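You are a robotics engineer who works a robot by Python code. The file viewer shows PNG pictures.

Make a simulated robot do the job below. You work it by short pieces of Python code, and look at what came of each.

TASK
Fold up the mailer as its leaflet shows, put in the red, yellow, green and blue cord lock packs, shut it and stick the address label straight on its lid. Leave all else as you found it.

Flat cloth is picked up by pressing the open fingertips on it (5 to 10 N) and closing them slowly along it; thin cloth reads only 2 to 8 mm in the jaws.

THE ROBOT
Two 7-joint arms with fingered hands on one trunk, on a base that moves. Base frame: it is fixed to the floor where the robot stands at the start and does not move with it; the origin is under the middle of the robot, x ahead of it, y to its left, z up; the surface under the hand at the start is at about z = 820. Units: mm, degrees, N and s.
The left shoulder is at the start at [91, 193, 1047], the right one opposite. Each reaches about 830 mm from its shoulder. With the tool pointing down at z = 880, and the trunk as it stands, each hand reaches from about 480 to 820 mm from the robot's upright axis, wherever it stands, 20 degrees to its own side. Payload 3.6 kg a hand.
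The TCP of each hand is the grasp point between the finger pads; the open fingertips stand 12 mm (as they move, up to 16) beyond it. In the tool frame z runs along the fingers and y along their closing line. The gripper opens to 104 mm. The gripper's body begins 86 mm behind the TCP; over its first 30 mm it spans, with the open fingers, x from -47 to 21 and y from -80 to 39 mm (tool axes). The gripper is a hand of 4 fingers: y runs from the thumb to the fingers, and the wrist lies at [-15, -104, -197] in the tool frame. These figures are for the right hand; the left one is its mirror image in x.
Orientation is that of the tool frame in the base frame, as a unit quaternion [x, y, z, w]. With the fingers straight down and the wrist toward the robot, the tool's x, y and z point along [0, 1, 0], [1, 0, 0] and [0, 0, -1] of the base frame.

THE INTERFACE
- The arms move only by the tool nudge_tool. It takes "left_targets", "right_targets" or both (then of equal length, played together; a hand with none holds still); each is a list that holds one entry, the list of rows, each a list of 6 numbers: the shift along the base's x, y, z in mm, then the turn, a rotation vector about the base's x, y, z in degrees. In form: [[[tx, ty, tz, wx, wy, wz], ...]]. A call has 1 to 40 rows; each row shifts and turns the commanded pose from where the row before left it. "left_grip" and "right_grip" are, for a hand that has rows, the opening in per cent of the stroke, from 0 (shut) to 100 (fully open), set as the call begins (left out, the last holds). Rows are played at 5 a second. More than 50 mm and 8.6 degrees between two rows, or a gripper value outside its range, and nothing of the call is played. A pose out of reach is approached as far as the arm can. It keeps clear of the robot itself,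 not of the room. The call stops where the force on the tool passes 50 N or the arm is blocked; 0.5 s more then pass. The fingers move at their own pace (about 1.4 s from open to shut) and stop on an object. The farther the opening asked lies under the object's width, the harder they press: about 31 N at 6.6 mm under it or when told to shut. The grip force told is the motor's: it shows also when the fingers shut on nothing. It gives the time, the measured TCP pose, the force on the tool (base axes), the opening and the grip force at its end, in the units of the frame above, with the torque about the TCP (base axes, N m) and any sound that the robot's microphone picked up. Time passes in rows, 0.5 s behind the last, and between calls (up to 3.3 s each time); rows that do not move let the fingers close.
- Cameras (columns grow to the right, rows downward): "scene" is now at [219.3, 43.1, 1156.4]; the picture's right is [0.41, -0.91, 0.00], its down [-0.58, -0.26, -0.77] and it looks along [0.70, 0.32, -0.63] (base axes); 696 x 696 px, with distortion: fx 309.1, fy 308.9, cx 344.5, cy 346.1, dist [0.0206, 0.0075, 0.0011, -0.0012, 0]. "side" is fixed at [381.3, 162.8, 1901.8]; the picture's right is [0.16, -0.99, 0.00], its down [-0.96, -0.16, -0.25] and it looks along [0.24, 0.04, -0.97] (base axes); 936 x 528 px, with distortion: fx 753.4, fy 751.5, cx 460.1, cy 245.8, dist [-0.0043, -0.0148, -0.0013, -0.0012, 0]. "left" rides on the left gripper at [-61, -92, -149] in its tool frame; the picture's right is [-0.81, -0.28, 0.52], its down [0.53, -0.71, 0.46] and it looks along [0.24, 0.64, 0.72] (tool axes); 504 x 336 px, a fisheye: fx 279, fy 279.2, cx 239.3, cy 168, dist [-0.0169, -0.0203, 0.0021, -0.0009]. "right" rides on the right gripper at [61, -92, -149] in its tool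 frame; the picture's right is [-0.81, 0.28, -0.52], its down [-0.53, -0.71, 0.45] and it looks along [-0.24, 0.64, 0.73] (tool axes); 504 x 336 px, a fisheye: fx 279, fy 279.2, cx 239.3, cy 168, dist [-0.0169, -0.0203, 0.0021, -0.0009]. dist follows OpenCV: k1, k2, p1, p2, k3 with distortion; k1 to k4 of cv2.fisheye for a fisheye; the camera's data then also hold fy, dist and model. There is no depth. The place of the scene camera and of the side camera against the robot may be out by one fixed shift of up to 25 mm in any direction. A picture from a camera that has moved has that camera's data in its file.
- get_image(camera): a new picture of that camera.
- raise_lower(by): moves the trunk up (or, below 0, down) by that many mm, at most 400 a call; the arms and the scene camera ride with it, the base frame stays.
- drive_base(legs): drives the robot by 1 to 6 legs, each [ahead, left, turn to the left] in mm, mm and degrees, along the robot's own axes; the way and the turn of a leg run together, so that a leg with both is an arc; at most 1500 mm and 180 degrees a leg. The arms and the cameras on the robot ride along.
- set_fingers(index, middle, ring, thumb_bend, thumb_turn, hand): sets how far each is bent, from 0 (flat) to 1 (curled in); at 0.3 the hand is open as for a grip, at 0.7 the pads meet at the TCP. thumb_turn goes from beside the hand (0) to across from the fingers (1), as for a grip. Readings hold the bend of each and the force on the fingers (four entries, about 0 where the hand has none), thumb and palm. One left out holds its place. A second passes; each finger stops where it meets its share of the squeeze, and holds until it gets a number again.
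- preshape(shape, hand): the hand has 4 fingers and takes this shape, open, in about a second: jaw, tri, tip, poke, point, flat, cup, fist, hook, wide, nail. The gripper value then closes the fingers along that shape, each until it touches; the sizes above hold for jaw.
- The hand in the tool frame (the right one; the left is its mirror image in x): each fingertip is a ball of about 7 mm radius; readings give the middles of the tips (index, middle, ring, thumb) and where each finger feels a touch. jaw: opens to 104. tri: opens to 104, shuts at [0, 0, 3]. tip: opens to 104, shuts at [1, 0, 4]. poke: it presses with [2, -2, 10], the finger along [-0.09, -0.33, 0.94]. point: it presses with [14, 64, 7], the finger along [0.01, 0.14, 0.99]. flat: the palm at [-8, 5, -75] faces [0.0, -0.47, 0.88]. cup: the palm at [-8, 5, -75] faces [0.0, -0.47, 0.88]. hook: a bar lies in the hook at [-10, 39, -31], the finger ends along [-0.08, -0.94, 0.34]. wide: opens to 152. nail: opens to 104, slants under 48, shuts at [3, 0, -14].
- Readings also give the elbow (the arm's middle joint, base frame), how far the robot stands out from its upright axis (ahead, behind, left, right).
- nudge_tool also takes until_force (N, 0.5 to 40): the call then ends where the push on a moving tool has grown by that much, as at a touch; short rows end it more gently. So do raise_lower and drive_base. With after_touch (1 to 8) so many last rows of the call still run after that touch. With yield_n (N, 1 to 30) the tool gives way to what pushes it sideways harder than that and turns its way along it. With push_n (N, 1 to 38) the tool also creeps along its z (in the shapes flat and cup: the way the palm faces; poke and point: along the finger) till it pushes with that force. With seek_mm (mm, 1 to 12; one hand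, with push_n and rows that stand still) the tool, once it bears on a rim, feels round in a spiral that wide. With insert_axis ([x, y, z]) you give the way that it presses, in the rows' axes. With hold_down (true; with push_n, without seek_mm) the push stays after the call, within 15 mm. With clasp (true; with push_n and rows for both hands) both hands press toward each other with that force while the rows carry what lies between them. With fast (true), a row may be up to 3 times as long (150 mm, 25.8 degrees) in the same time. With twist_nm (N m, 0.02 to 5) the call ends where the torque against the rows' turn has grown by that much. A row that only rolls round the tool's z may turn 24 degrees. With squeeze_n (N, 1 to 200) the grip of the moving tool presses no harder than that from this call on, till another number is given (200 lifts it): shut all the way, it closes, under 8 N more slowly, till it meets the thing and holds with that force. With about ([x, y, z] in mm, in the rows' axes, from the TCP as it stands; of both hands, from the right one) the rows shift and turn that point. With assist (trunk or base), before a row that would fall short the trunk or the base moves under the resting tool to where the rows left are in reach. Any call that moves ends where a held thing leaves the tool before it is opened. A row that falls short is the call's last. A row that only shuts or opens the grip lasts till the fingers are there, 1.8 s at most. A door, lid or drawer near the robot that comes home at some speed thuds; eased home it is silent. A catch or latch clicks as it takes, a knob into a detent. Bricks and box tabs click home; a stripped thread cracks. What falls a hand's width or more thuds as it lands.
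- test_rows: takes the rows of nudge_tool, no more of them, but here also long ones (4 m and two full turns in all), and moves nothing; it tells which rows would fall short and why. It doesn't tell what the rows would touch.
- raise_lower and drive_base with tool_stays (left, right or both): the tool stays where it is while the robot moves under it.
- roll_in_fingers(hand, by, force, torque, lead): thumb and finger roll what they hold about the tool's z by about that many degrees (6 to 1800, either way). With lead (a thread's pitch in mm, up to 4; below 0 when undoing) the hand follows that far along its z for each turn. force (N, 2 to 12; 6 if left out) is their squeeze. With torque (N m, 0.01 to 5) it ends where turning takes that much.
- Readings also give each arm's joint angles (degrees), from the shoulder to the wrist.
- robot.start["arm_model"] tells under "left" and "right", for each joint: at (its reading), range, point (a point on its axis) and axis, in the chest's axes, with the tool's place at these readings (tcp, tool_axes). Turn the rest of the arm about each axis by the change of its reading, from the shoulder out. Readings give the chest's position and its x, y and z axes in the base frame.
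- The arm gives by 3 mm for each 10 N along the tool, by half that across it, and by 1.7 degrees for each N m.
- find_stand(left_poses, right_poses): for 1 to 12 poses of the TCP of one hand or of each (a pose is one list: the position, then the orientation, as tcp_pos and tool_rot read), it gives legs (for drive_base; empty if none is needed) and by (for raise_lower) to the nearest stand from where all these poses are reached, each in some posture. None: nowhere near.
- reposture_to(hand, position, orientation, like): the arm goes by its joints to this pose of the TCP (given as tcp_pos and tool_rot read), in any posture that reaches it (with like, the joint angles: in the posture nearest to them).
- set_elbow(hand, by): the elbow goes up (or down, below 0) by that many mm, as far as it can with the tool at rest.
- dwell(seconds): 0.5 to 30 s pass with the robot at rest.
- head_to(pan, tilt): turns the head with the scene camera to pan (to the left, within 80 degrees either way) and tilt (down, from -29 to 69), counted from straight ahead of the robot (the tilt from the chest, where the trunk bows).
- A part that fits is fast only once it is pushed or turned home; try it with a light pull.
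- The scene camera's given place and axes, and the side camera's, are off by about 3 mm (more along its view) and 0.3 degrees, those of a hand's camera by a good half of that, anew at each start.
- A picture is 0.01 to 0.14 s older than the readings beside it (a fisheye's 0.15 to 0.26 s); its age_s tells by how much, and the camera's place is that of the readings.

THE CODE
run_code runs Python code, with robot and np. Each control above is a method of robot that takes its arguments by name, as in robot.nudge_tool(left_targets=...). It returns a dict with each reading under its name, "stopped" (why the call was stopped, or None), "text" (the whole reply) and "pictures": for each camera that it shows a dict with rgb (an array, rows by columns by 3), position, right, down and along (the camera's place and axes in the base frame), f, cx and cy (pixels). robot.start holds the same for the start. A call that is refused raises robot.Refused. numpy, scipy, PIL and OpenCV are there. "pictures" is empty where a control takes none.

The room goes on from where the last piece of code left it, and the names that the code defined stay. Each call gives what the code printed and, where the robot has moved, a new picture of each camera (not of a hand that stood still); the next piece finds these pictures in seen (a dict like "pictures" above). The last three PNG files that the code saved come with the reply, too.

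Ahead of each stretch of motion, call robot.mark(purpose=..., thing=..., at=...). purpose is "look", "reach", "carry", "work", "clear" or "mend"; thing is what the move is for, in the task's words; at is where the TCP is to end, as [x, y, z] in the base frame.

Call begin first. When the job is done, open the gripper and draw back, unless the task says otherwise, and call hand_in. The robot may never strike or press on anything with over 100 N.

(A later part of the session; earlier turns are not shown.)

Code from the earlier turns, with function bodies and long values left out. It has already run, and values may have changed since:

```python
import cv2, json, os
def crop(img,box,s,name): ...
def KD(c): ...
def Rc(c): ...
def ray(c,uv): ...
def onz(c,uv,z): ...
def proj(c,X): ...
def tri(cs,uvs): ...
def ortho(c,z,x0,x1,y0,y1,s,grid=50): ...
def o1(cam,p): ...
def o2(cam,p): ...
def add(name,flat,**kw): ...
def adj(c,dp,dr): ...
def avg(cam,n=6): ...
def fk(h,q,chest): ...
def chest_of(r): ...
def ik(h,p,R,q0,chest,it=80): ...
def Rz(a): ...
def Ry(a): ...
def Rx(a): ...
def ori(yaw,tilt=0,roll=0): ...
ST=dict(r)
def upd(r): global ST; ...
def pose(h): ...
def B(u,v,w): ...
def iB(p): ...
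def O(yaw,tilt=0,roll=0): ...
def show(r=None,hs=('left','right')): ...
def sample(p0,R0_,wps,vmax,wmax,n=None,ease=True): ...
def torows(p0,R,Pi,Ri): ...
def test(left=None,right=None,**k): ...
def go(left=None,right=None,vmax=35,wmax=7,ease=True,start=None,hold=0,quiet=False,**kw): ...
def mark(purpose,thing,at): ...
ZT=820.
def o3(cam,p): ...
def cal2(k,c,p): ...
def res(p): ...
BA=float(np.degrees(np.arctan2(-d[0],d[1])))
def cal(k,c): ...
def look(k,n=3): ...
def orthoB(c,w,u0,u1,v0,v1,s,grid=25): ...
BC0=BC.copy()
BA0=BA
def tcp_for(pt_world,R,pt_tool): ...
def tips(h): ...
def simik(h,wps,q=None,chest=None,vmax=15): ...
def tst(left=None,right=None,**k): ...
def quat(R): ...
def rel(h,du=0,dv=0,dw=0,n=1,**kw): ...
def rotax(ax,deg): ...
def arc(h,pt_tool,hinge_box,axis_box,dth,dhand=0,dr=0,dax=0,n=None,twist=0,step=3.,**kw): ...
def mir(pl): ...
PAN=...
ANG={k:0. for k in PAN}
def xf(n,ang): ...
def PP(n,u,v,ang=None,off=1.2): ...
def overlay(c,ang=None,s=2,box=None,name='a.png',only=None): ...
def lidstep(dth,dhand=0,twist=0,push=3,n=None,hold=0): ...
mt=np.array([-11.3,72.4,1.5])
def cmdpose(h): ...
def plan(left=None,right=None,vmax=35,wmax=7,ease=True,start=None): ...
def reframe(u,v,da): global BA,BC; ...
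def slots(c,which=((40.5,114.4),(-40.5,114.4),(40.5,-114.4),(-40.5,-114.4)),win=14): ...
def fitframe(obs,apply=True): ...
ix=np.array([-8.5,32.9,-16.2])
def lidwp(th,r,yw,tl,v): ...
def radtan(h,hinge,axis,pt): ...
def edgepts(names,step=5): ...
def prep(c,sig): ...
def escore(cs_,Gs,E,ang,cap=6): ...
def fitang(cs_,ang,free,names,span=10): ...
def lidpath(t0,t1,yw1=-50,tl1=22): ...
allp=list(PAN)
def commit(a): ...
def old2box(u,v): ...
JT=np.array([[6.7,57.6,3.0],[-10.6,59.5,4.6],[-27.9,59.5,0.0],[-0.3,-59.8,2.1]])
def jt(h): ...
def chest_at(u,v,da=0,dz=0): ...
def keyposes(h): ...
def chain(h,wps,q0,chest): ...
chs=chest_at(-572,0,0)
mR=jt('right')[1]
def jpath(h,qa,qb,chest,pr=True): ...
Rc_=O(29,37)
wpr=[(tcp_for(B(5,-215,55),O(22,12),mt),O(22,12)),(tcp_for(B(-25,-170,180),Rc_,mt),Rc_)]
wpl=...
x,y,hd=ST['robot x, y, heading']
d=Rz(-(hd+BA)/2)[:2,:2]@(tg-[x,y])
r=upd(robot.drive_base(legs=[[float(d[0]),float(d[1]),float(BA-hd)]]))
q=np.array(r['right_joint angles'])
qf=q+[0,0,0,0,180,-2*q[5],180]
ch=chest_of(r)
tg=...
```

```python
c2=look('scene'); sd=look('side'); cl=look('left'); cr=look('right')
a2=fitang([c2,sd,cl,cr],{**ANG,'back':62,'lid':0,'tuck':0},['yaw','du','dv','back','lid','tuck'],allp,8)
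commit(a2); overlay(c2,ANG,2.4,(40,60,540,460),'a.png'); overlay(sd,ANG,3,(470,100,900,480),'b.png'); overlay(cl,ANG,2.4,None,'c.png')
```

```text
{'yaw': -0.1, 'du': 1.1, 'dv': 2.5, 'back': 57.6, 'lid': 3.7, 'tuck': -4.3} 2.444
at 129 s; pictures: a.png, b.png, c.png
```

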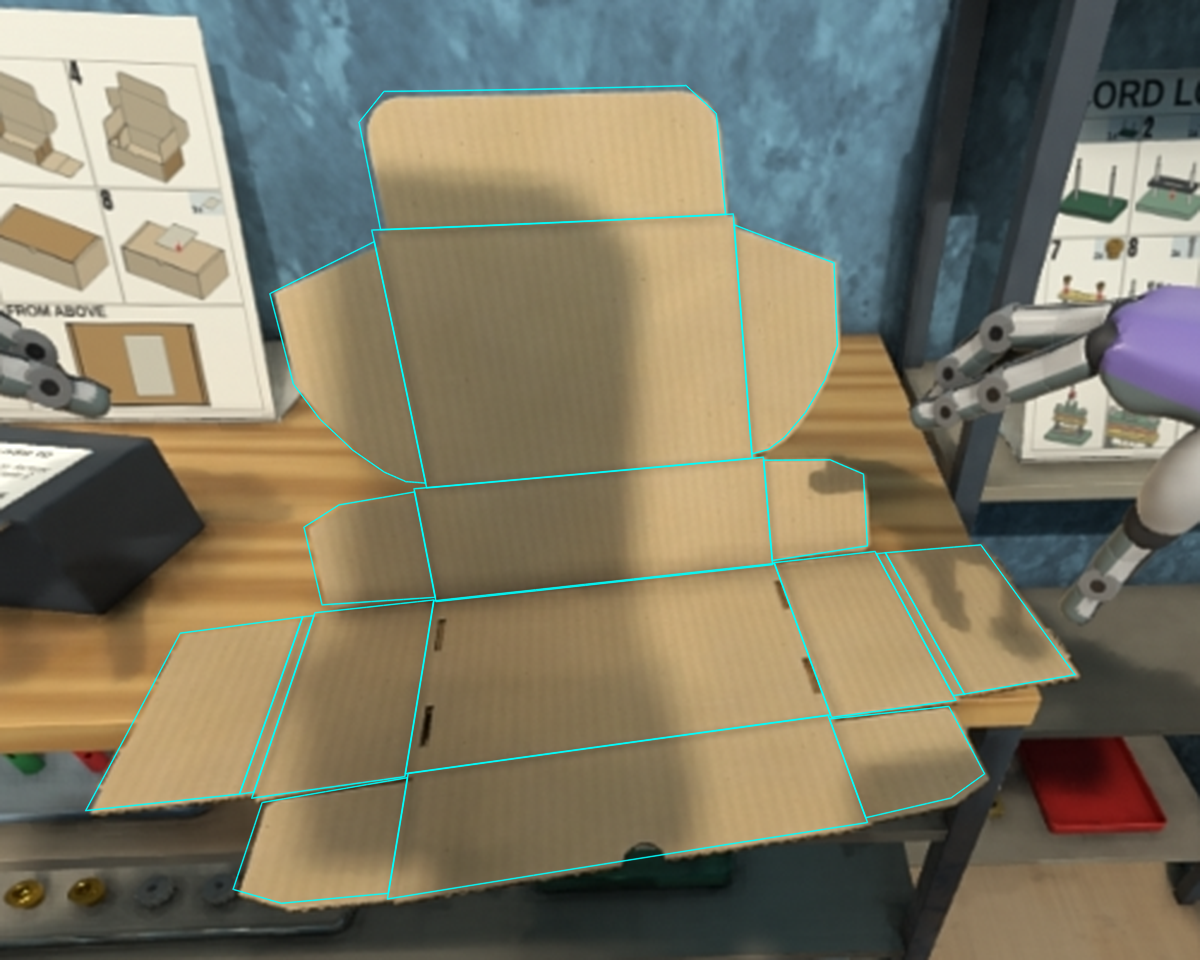

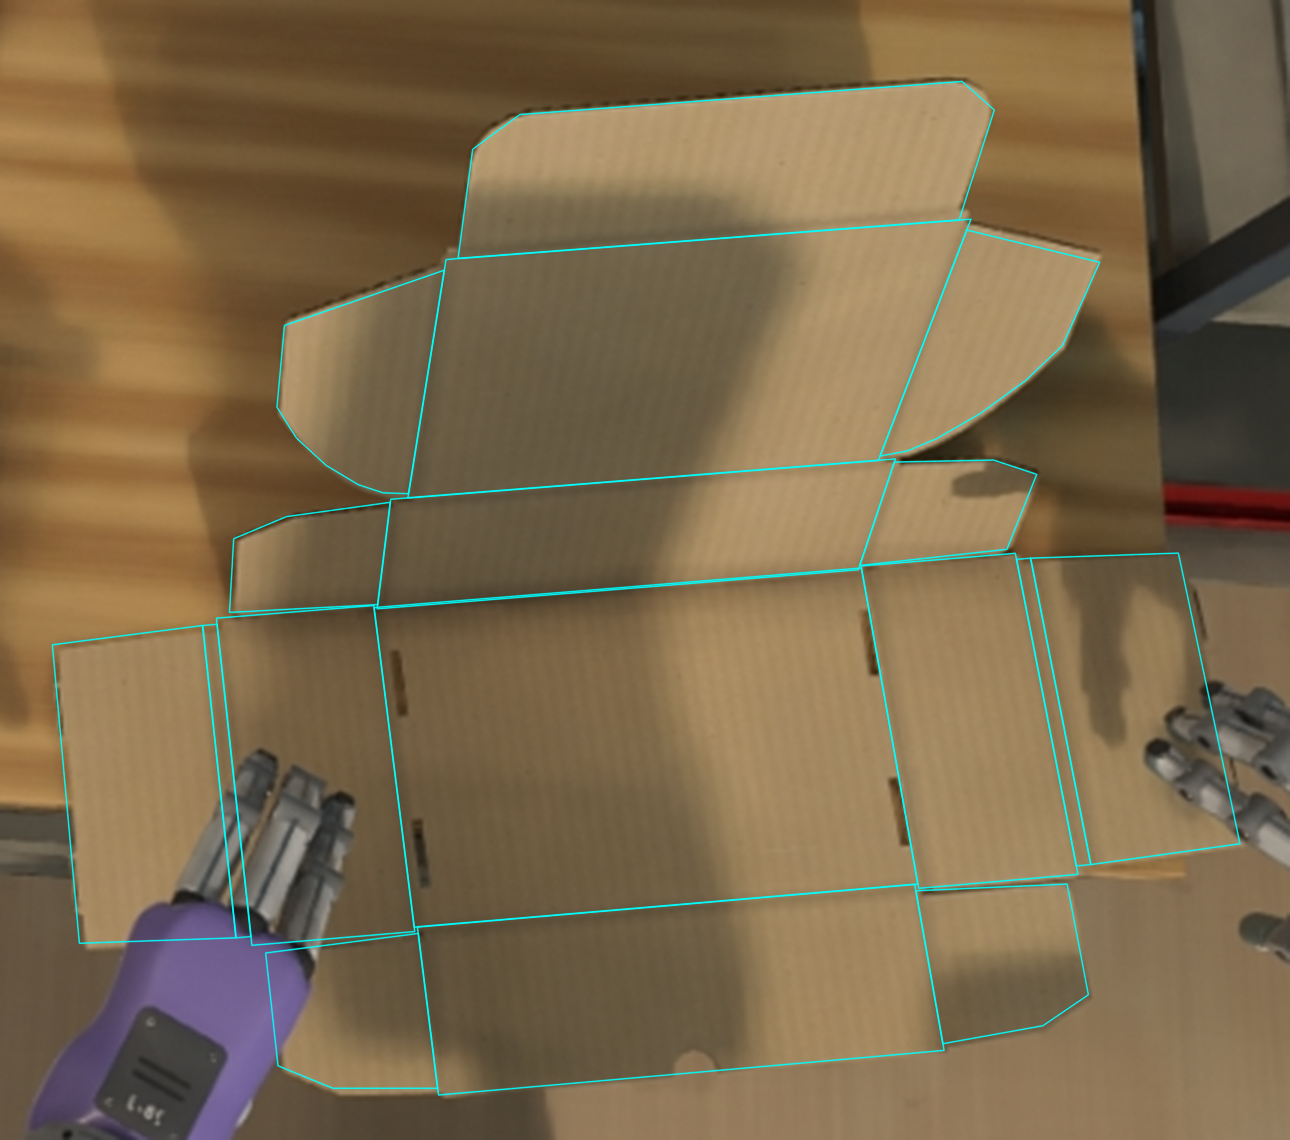

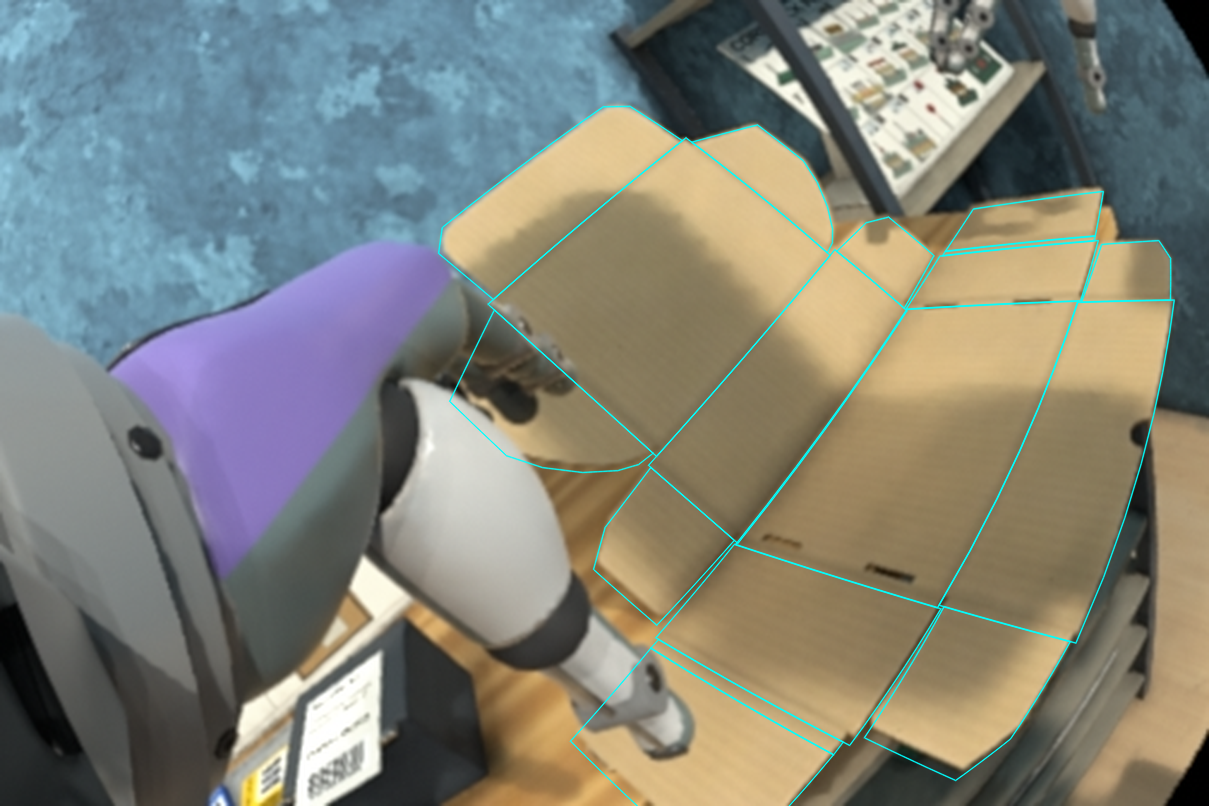

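```python
o1_=slots(sd); o2_=slots(c2); ob=np.r_[o1_,o2_]; fitframe(ob[ob[:,4]>0.72])
Rh=O(45,28); ph=tcp_for(B(-5,-130,165),Rh,mR); qg=ik('right',ph,Rh,qf,ch)[0]
mark('reach','mailer',tcp_for(B(25,-48,9),O(85,0),mR))
r=upd(robot.reposture_to(hand='right',position=[float(x) for x in ph],orientation=quat(Rh),like=[float(x) for x in qg])); show(r,['right'])
mL=jt('left')[1]
def W(h,u,v,w,yw,tl,roll=0,pt=None):
    R=O(yw,tl,roll); return (tcp_for(B(u,v,w),R,jt(h)[1] if pt is None else pt),R)
wpr=[W('right',15,-75,90,70,10),W('right',25,-48,24,85,0)]
wpl=[W('left',-140,150,120,-48,45),W('left',-190,110,20,-50,62),W('left',-180,95,-20,-50,68)]
tst(left=wpl+[W('left',-140,60,-16,-50,68)],right=wpr); print(simik('left',wpl),simik('right',wpr))
```

```text
shift [-1.31 -2.47] turn 0.12 res 0.7
t 133.8 stopped: None
right tcp [ 532.8 -300.9  960.4] box [ -52.2 -160.8  140.4] F [0.2 0.4 0. ] w 97.9 jaw ff [0.0, 0.0, 0.1, 0.0, 0.0, 0.1]
   tips(box) [[-20.1, -119.7, 165.3], [-6.5, -130.7, 164.5], [5.1, -143.4, 168.7], [-89.4, -197.8, 111.0]] q [86.0, 73.0, -38.0, 125.0, 86.0, -42.0, 3.0] elb [ 293. -693. 1002.]
14 ['every row is in reach']
(array([   5.,    3.,   16.,  115.,  119.,  -65., -101.]), np.float64(2.9), array([-103.,  -70.,  770.])) (array([105.,  37., -58.,  81.,  98., -80., -46.]), np.float64(0.0), array([ 413., -534.,  977.]))
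at 134 s; pictures: scene, right, side
```

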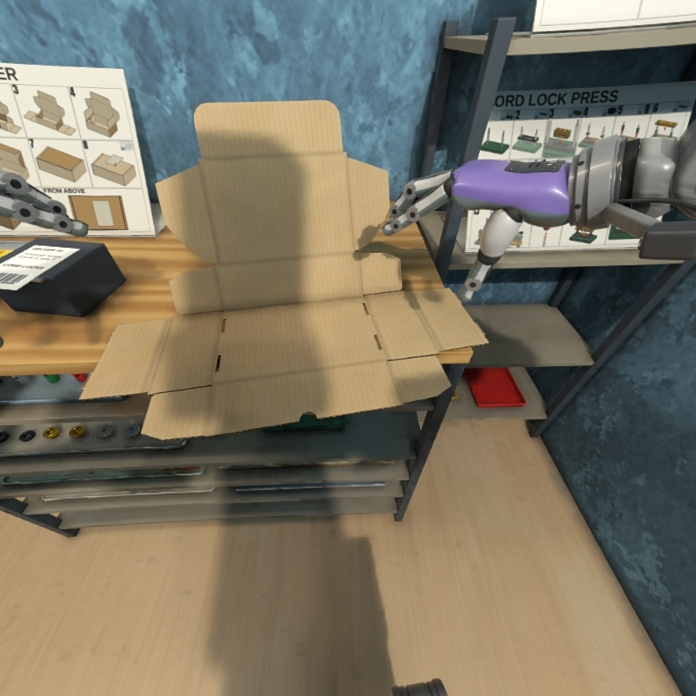

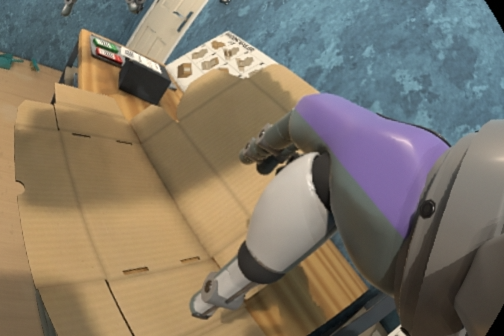

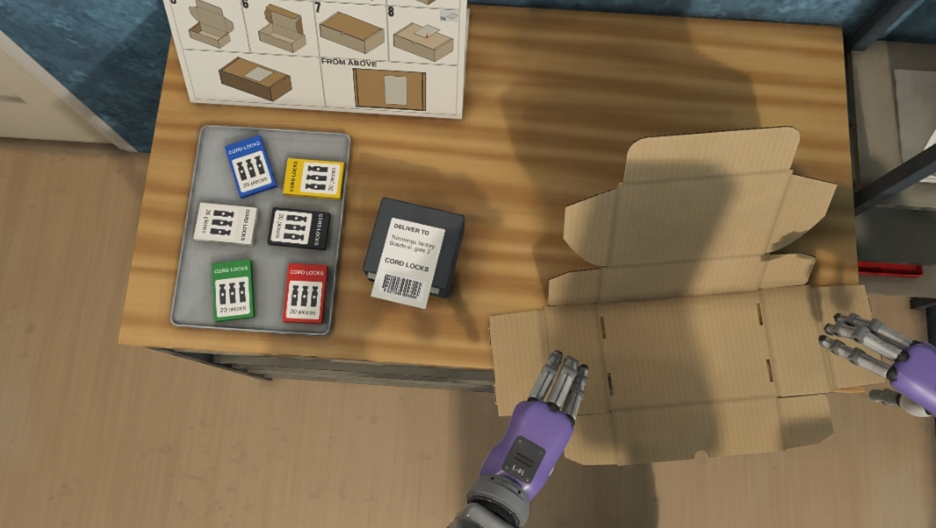

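```python
def handmodel(h,g=100,cam=True):
    """spheres (tool frame) of the jaw shape at opening g per cent; first four are the tips"""
    t=1-g/100.; S=[];lerp=lambda a,b:np.array(a,float)*(1-t)+np.array(b,float)*t
    tipsl=[lerp((6.5,58,3),(6,7,4)),lerp((-11,59.3,4.4),(-11,7,4)),lerp((-28,60,0),(-27,8,0)),lerp((0,-60,2),(0,-8,3))]
    S=[(*p,7.) for p in tipsl]
    for i,x0 in enumerate((11,-11,-33)):
        tp=tipsl[i]; mcp=np.array([x0,30,-76.]); dip=tp+lerp((0,5,-19),(0,11,-16)); pip=np.array([(x0+tp[0])/2,0,0])+lerp((0,62,-42),(0,36,-34))
        for a,b,ra,rb in((tp,dip,7,7.5),(dip,pip,7.5,8.5),(pip,mcp,8.5,11)):
            for s_ in(0.5,1): S.append((*(a+(b-a)*s_),ra+(rb-ra)*s_))
    tp=tipsl[3]; ip=tp+lerp((0,2,-23),(0,-10,-20)); mcp=np.array(lerp((2,-55,-55),(2,-40,-50))); cmc=np.array([4,-45,-100.])
    for a,b,ra,rb in((tp,ip,7,9),(ip,mcp,9,11),(mcp,cmc,13,19)):
        for s_ in(0.5,1): S.append((*(a+(b-a)*s_),ra+(rb-ra)*s_))
    for x in(3,-26):
        for y,z in((15,-92),(-12,-108),(-40,-125)): S.append((x,y,z,21))
    S+=[(-13,-72,-152,36),(-15,-104,-197,48)]
    if cam: S+=[(66,-102,-160,23),(35,-105,-170,14)]
    S=np.array(S); 
    if h=='left': S[:,0]*=-1
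    return S
def paneldist(n,ang,X):
    R,t=xf(n,ang); Q=(iB(X)-t)@R; pl=np.array(PAN[n][1],np.float32)
    d2=np.array([max(0.,-cv2.pointPolygonTest(pl,(float(q[0]),float(q[1])),True)) for q in Q])
    return np.hypot(d2,np.maximum(np.abs(Q[:,2]-1.2)-1.2,0))
def clearance(S,p,R,ang,names=None,table=True):
    X=p+S[:,:3]@R.T; out={}
    for n in names or PAN:
        d=paneldist(n,ang,X)-S[:,3]; i=int(d.argmin()); out[n]=(round(float(d[i])),i)
    if table:
        Q=(X-np.r_[BC0,ZT])@Rz(BA0)
        for nm_,lo,hi in(('table',(-200,-279,-30),(378,785,0)),('printer',(-135,300,0),(32,435,78)),('post',(75,-316,-900),(102,-289,600))):
            d=np.linalg.norm(np.maximum(0,np.maximum(np.array(lo)-Q,Q-np.array(hi))),axis=1)-S[:,3]; i=int(d.argmin()); out[nm_]=(round(float(d[i])),i)
    return out
def near(S,p,R,ang,lim=12,skip=()): return {k:v for k,v in clearance(S,p,R,ang).items() if v[0]<lim and k not in skip}
def touchpose(S,R,n,ang,uv,ref,side=-1,use=None):
    """hand pose with tip ref over the panel point uv, on its outer side, just touching"""
    Rp,t=xf(n,ang); nrm=Rz(BA)@Rp[:,2]*side; p0=PP(n,*uv,ang)-R@S[ref,:3]
    U=S if use is None else S[use]; X0=U[:,:3]@R.T
    for d in np.arange(45,5,-0.5):
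        if (paneldist(n,ang,p0+d*nrm+X0)-U[:,3]).min()<=0: break
    return p0+d*nrm,d
SL=handmodel('left'); SR=handmodel('right'); ANG.update(back=59,lid=0,tuck=0)
def frontpath(ths):
    out=[]
    for th in ths:
        R=O(np.interp(th,[0,145],[-48,-52]),np.interp(th,[0,30,90,145],[68,60,32,12])); a={**ANG,'front':th}
        p,d=touchpose(SL,R,'front',a,(-76-np.interp(th,[0,30,90,145],[64,58,54,58]),78),2,use=range(22)); out.append((p,R,a,d))
    return out
FP=frontpath(np.arange(0,146,10).tolist()+[146])
pR,RR=W('right',25,-48,9.4,85,-2)
for p,R,a,d in FP: print(a['front'],d,iB(p+R@SL[2,:3]).round(),near(SL,p,R,a),'| R',near(SR,pR,RR,a,skip=('base','oR','table')))
```

```text
0 22.0 [-140.   78.  -21.] {'front': (0, 18), 'eFL': (10, 19)} | R {}
10 20.0 [-141.   78.   -8.] {'front': (0, 18), 'eFL': (10, 19)} | R {}
20 18.0 [-139.   78.    5.] {'front': (0, 18), 'eFL': (11, 19)} | R {}
30 16.0 [-134.   78.   16.] {'front': (0, 17), 'eFL': (11, 19)} | R {}
40 14.5 [-129.   78.   27.] {'front': (0, 17)} | R {}
50 13.0 [-122.   78.   36.] {'front': (0, 17)} | R {}
60 11.0 [-114.   78.   44.] {'front': (0, 17)} | R {}
70 9.0 [-103.   78.   50.] {'front': (0, 17)} | R {}
80 8.0 [-93.  78.  54.] {'front': (0, 2)} | R {}
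90 8.0 [-84.  78.  55.] {'front': (0, 2)} | R {}
100 8.0 [-74.  78.  56.] {'front': (0, 2)} | R {}
110 8.0 [-65.  78.  56.] {'front': (0, 2)} | R {}
120 8.0 [-55.  78.  54.] {'front': (0, 2)} | R {}
130 8.0 [-46.  78.  50.] {'front': (0, 2)} | R {}
140 8.0 [-37.  78.  44.] {'front': (0, 2)} | R {}
146 8.0 [-32.  78.  40.] {'front': (0, 2)} | R {}
at 134 s; pictures: none, as the robot has not moved
```

```python
def pathcheck(h,wps,ang,S=None,lim=8,skip=()):
    S=handmodel(h) if S is None else S
    Pi,Ri=sample(*pose(h),wps,12,4,None,False); worst={}
    for i,(p,R) in enumerate(zip(Pi,Ri)):
        for k,v in near(S,p,R,ang,lim,skip).items():
            if k not in worst or v[0]<worst[k][0]: worst[k]=(*v,round(i/len(Pi),2))
    print(h,'near:',worst); return worst
wpr=[W('right',15,-75,90,70,10),W('right',25,-48,21,85,-2)]
wpl=[W('left',-140,150,120,-48,45),W('left',-195,115,25,-48,62),W('left',-185,98,-24,-48,68),(FP[0][0]-[0,0,4],FP[0][1])]
pathcheck('left',wpl,ANG); pathcheck('right',wpr,ANG); tst(left=wpl+[f[:2] for f in FP])
mark('reach','mailer front wall',wpl[-1][0])
r=go(left=wpl,right=wpr,vmax=30)
r=rel('right',dw=-20,n=7,until_force=8)
r=upd(robot.nudge_tool(right_targets=[[[0]*6]*4],push_n=22,hold_down=True)); show(r)
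```

```text
left near: {'front': (3, 18, 0.97)}
right near: {}
23 ['every row is in reach']
t 137.9 stopped: None
left tcp [357.1 -99.8 738.9] box [-174.2   76.8  -81.1] F [0.5 0.6 0.2] w 103.9 jaw ff [0.1, 0.0, 0.1, 0.1, 0.1, 0.0]
   tips(box) [[-162.6, 54.1, -27.4], [-148.6, 64.8, -28.1], [-138.5, 79.6, -25.6], [-188.8, 91.9, -137.2]] q [7.0, 12.0, 2.0, 114.0, 127.0, -49.0, -110.0] elb [-95. -25. 770.]
right tcp [ 580.3 -232.9  848.5] box [  10.3 -106.3   28.5] F [-0.9 -0.4  0.3] w 97.9 jaw ff [0.0, 0.1, 0.0, 0.0, 0.0, 0.0]
   tips(box) [[9.0, -48.7, 24.0], [26.5, -49.0, 22.3], [43.7, -49.1, 26.2], [4.8, -166.2, 29.5]] q [105.0, 35.0, -56.0, 81.0, 94.0, -83.0, -45.0] elb [ 415. -525.  972.]
  > left joints allow a turn about the tool's z of: [180.0, -110.0]
  > right joints allow a turn about the tool's z of: [230.0, -70.0]
t 139.9 stopped: stopped in row 7 (right hand): the force on the tool changed by as much as was asked; the commanded pose now lies on the row's line, as far along as the tool got
right tcp [ 581.4 -232.2  835.7] box [  11.5 -105.9   15.7] F [ 0.6 -0.8  1.9] w 97.9 jaw ff [0.1, 1.7, 0.0, 0.1, 0.0, 0.0]
   tips(box) [[10.4, -48.2, 11.7], [27.8, -48.6, 10.1], [45.1, -48.7, 14.1], [5.9, -165.7, 16.1]] q [103.0, 35.0, -56.0, 81.0, 94.0, -82.0, -46.0] elb [ 415. -529.  966.]
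  > right_touch: [-, [-7.8, 62.2, 12.5], -, -]
  > right joints allow a turn about the tool's z of: [220.0, -70.0]
  > stopped in row 7 (right hand): the force on the tool changed by as much as was asked; the commanded pose now lies on the row's line, as far along as the tool got
t 141.2 stopped: None
left tcp [355.8 -99.6 739.6] box [-175.4   77.3  -80.4] F [-0.1  0.2 -0.5] w 103.9 jaw ff [0.0, 0.0, 0.1, 0.0, 0.0, 0.1]
   tips(box) [[-163.9, 54.6, -26.7], [-149.9, 65.4, -27.4], [-139.8, 80.1, -24.8], [-190.0, 92.4, -136.5]] q [7.0, 12.0, 2.0, 114.0, 127.0, -49.0, -111.0] elb [-95. -25. 770.]
right tcp [ 581.1 -233.2  833.6] box [  11.  -106.8   13.6] F [ 0.3 -3.7 18.5] w 96.8 jaw ff [0.0, 18.5, 0.0, 0.0, 0.0, 0.0]
   tips(box) [[9.5, -49.0, 11.2], [26.6, -48.6, 11.1], [44.2, -49.4, 13.9], [5.7, -166.6, 12.2]] q [102.0, 35.0, -55.0, 80.0, 94.0, -81.0, -48.0] elb [ 411. -533.  957.]
  > left_mean force: [0.05, -0.22, -0.02]
  > right_mean force: [0.67, -2.41, 13.38]
  > right_still pressing with: 22
  > right_touch: [-, [-7.8, 62.7, 10.4], -, -]
  > right joints allow a turn about the tool's z of: [220.0, -70.0]
at 141 s; pictures: scene, right, left, side
```

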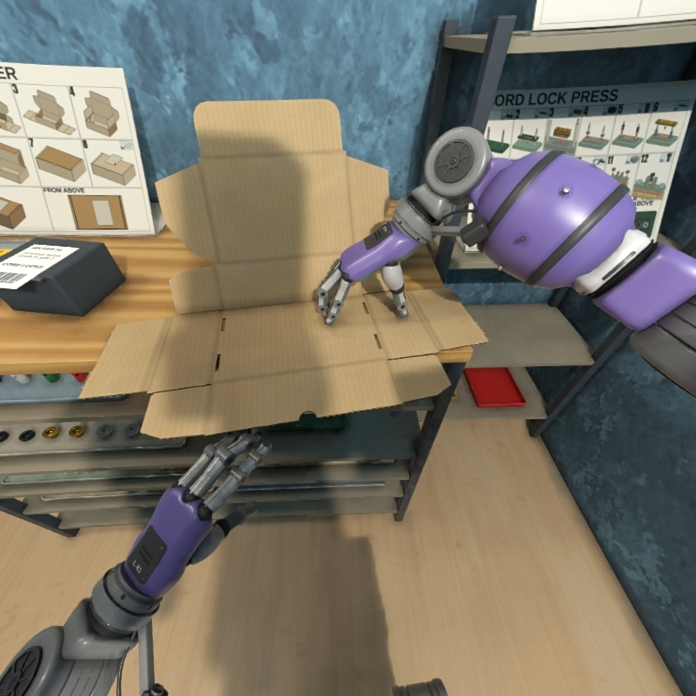

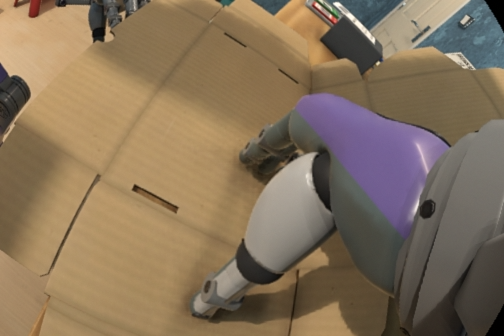

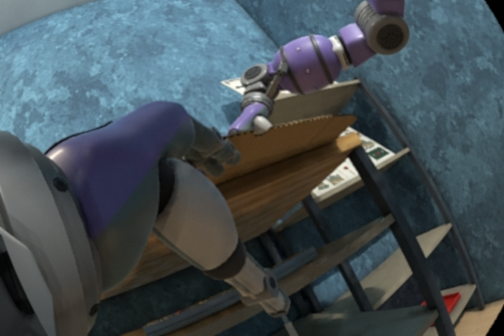

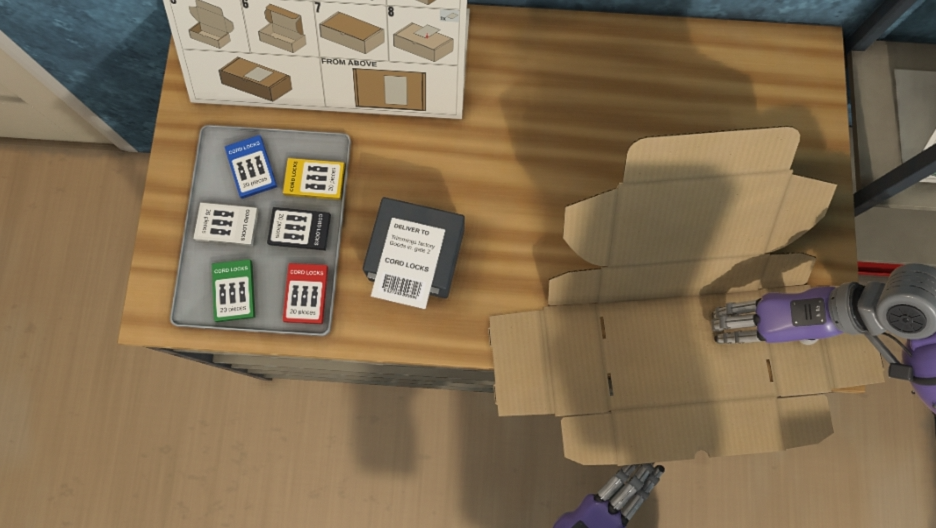

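```python
mark('work','mailer front wall',FP[-1][0])
r=go(left=[f[:2] for f in FP],vmax=16,wmax=4,hold=2); show(r,['right'])
c1=look('scene'); sd=look('side')
a1=fitang([c1,sd,look('right')],{**ANG,'front':144},['yaw','du','dv','front'],['base','front','eFL','eFR','oL','oR','iL','iR','back'],6)
overlay(c1,{**ANG,'front':a1['front']},2.4,(40,160,540,500),'a.png')
r=upd(robot.dwell(seconds=2)); show(r,['left'])
```

```text
t 146.4 stopped: None
left tcp [430.7 -51.4 853.3] box [-91.1 106.   33.3] F [-6.9 -1.   6. ] w 103.9 jaw ff [0.0, 0.0, 8.6, 0.0, 0.0, 0.0]
   tips(box) [[-60.6, 56.0, 43.8], [-46.6, 66.6, 42.4], [-33.7, 76.6, 47.4], [-127.2, 151.4, 18.5]] q [68.0, 48.0, -26.0, 129.0, 67.0, -71.0, 2.0] elb [116. 191. 880.]
  > left_mean force: [-6.51, -2.37, 5.26]
  > left_touch: [-, -, [30.8, 64.1, 6.3], -]
  > right_mean force: [5.29, -0.16, 21.49]
  > right_still pressing with: 22
  > right_touch: [-, [-8.3, 63.3, 11.0], -, -]
  > left joints allow a turn about the tool's z of: [190.0, -70.0]
t 146.4 stopped: None
right tcp [ 581.9 -231.1  833.2] box [  12.3 -104.9   13.2] F [ 5.8 -0.4 21.1] w 97.8 jaw ff [0.0, 21.2, 0.0, 0.1, 0.2, 0.0]
   tips(box) [[11.6, -47.2, 11.4], [29.6, -46.4, 9.8], [46.3, -48.0, 14.3], [6.2, -164.7, 11.2]] q [102.0, 36.0, -55.0, 81.0, 94.0, -80.0, -47.0] elb [ 412. -530.  956.]
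  > left_mean force: [-6.51, -2.37, 5.26]
  > left_touch: [-, -, [30.8, 64.1, 6.3], -]
  > right_mean force: [5.29, -0.16, 21.49]
  > right_still pressing with: 22
  > right_touch: [-, [-8.3, 63.3, 11.0], -, -]
  > left joints allow a turn about the tool's z of: [190.0, -70.0]
{'yaw': -2.5, 'du': 2.5, 'dv': 1.8, 'front': 136.1} 1.696
t 152.3 stopped: None
left tcp [430.7 -51.7 853.3] box [-91.2 105.7  33.3] F [-7.  -1.6  5.6] w 103.9 jaw ff [0.0, 0.1, 8.7, 0.0, 0.0, 0.0]
   tips(box) [[-60.9, 55.6, 43.9], [-46.8, 66.2, 42.4], [-33.3, 76.6, 47.7], [-127.1, 151.2, 18.5]] q [68.0, 48.0, -26.0, 129.0, 67.0, -71.0, 2.0] elb [116. 191. 880.]
  > left_mean force: [-6.48, -3.38, 5.05]
  > left_touch: [-, -, [31.6, 63.1, 6.3], -]
  > right_mean force: [6.1, 3.79, 21.16]
  > right_still pressing with: 22
  > right_touch: [-, [-7.2, 62.0, 10.6], -, -]
at 152 s; pictures: scene, left, side, a.png
```

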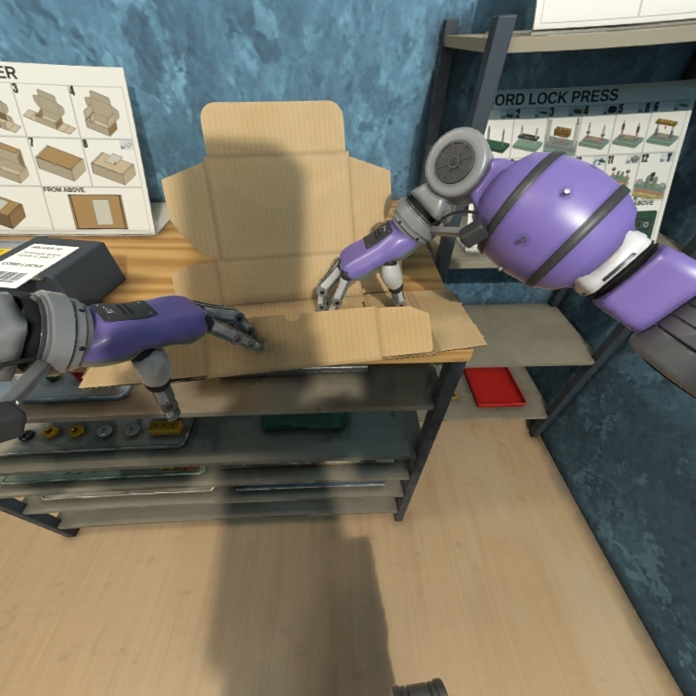

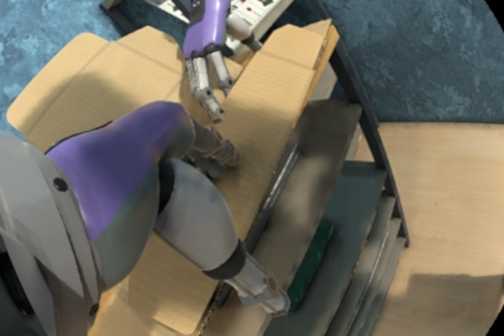

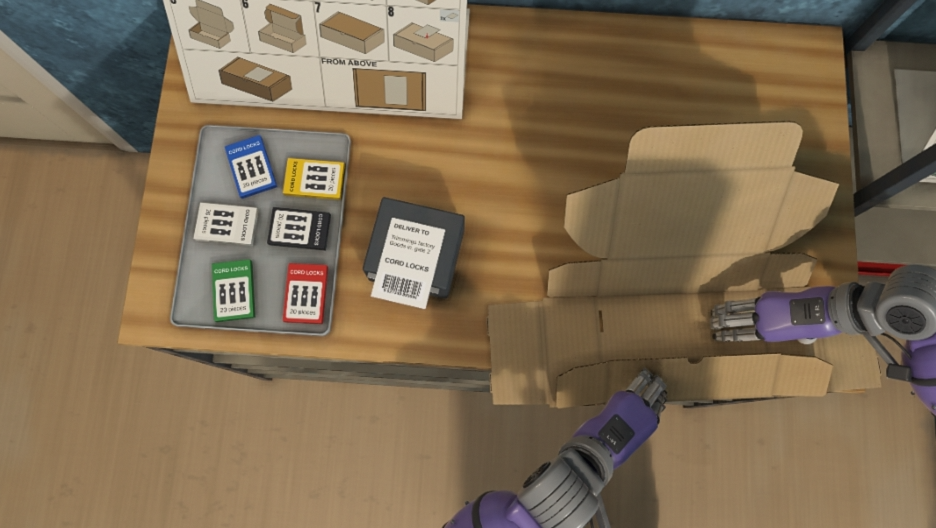

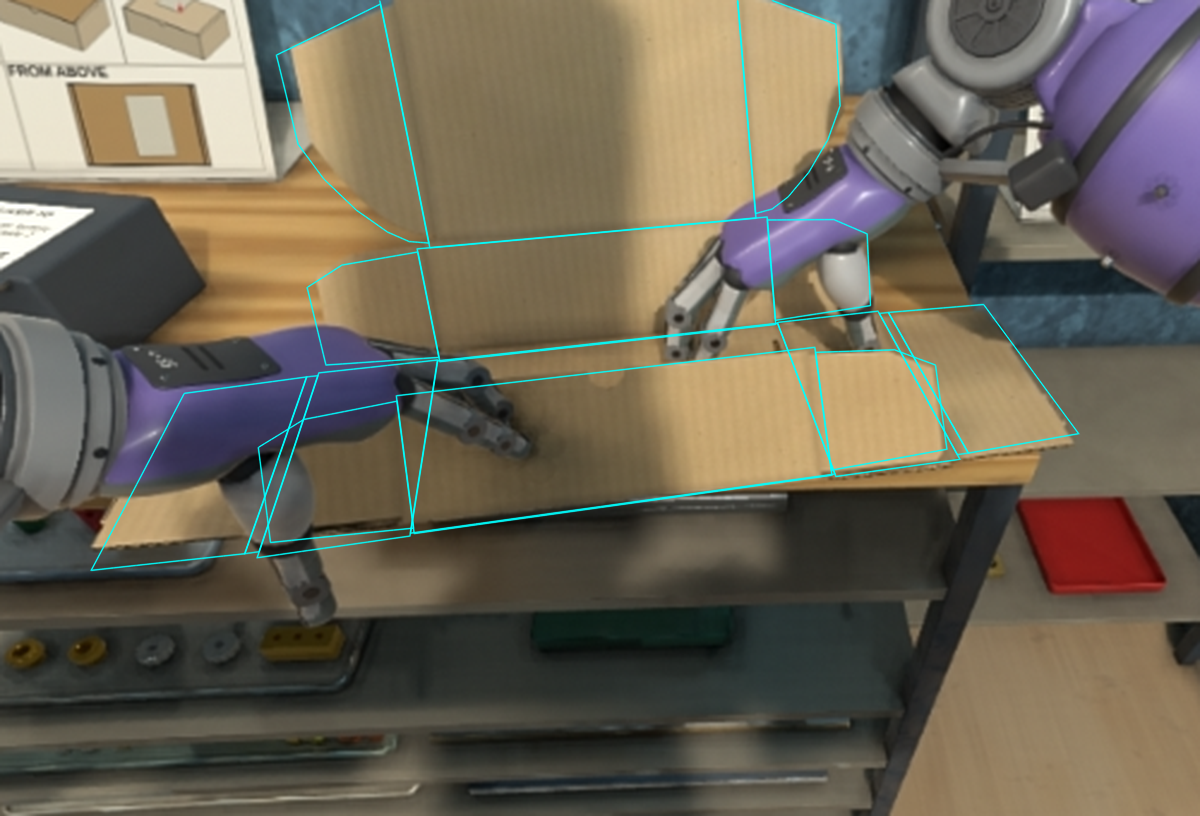

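```python
commit({k:a1[k] for k in('yaw','du','dv')})
ANG['front']=70
wpl=[W('left',-75,75,66,-52,15),W('left',-105,95,92,-52,18),W('left',-85,170,135,-56,14),W('left',20,240,120,-62,8)]
pathcheck('left',wpl[1:],ANG)
mark('reach','mailer left back ear',wpl[-1][0])
r=go(left=wpl,vmax=30)
def fitnow(free,init={},names=None,cams_=('scene','side'),span=8,img=True,s=2.4,box=(40,60,540,500)):
    cs_=[look(k) for k in cams_]
    a=fitang(cs_,{**ANG,**init},free,names or allp,span); commit(a)
    if img:
        overlay(cs_[0],ANG,s,box if cams_[0]=='scene' else None,'a.png')
        if len(cs_)>1: overlay(cs_[1],ANG,3 if cams_[1]=='side' else 2.4,(470,100,900,480) if cams_[1]=='side' else None,'b.png')
        if len(cs_)>2: overlay(cs_[2],ANG,2.4,None,'c.png')
    return cs_
cs_=fitnow(['yaw','du','dv','front','back'],cams_=('scene','side','right'),span=10)
```

```text
left near: {'front': (-7, 0, 0.08)}
t 156.5 stopped: None
left tcp [472.3 150.1 932.9] box [-17.  289.2 112.9] F [ 0.2 -0.   0.6] w 103.9 jaw ff [0.1, 0.1, 0.1, 0.0, 0.1, 0.0]
   tips(box) [[4.7, 234.1, 118.0], [20.3, 242.2, 116.3], [35.4, 250.9, 120.6], [-45.4, 341.2, 103.7]] q [93.0, 51.0, -23.0, 81.0, 95.0, -94.0, -43.0] elb [161. 212. 964.]
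  > right_still pressing with: 22
  > right_touch: [-, [-8.5, 62.1, 10.9], -, -]
  > left joints allow a turn about the tool's z of: [60.0, -230.0]
{'yaw': 0.3, 'du': 1.9, 'dv': 4.2, 'front': 79.2, 'back': 57.8} 1.615
at 159 s; pictures: scene, left, side, a.png, b.png, c.png
```

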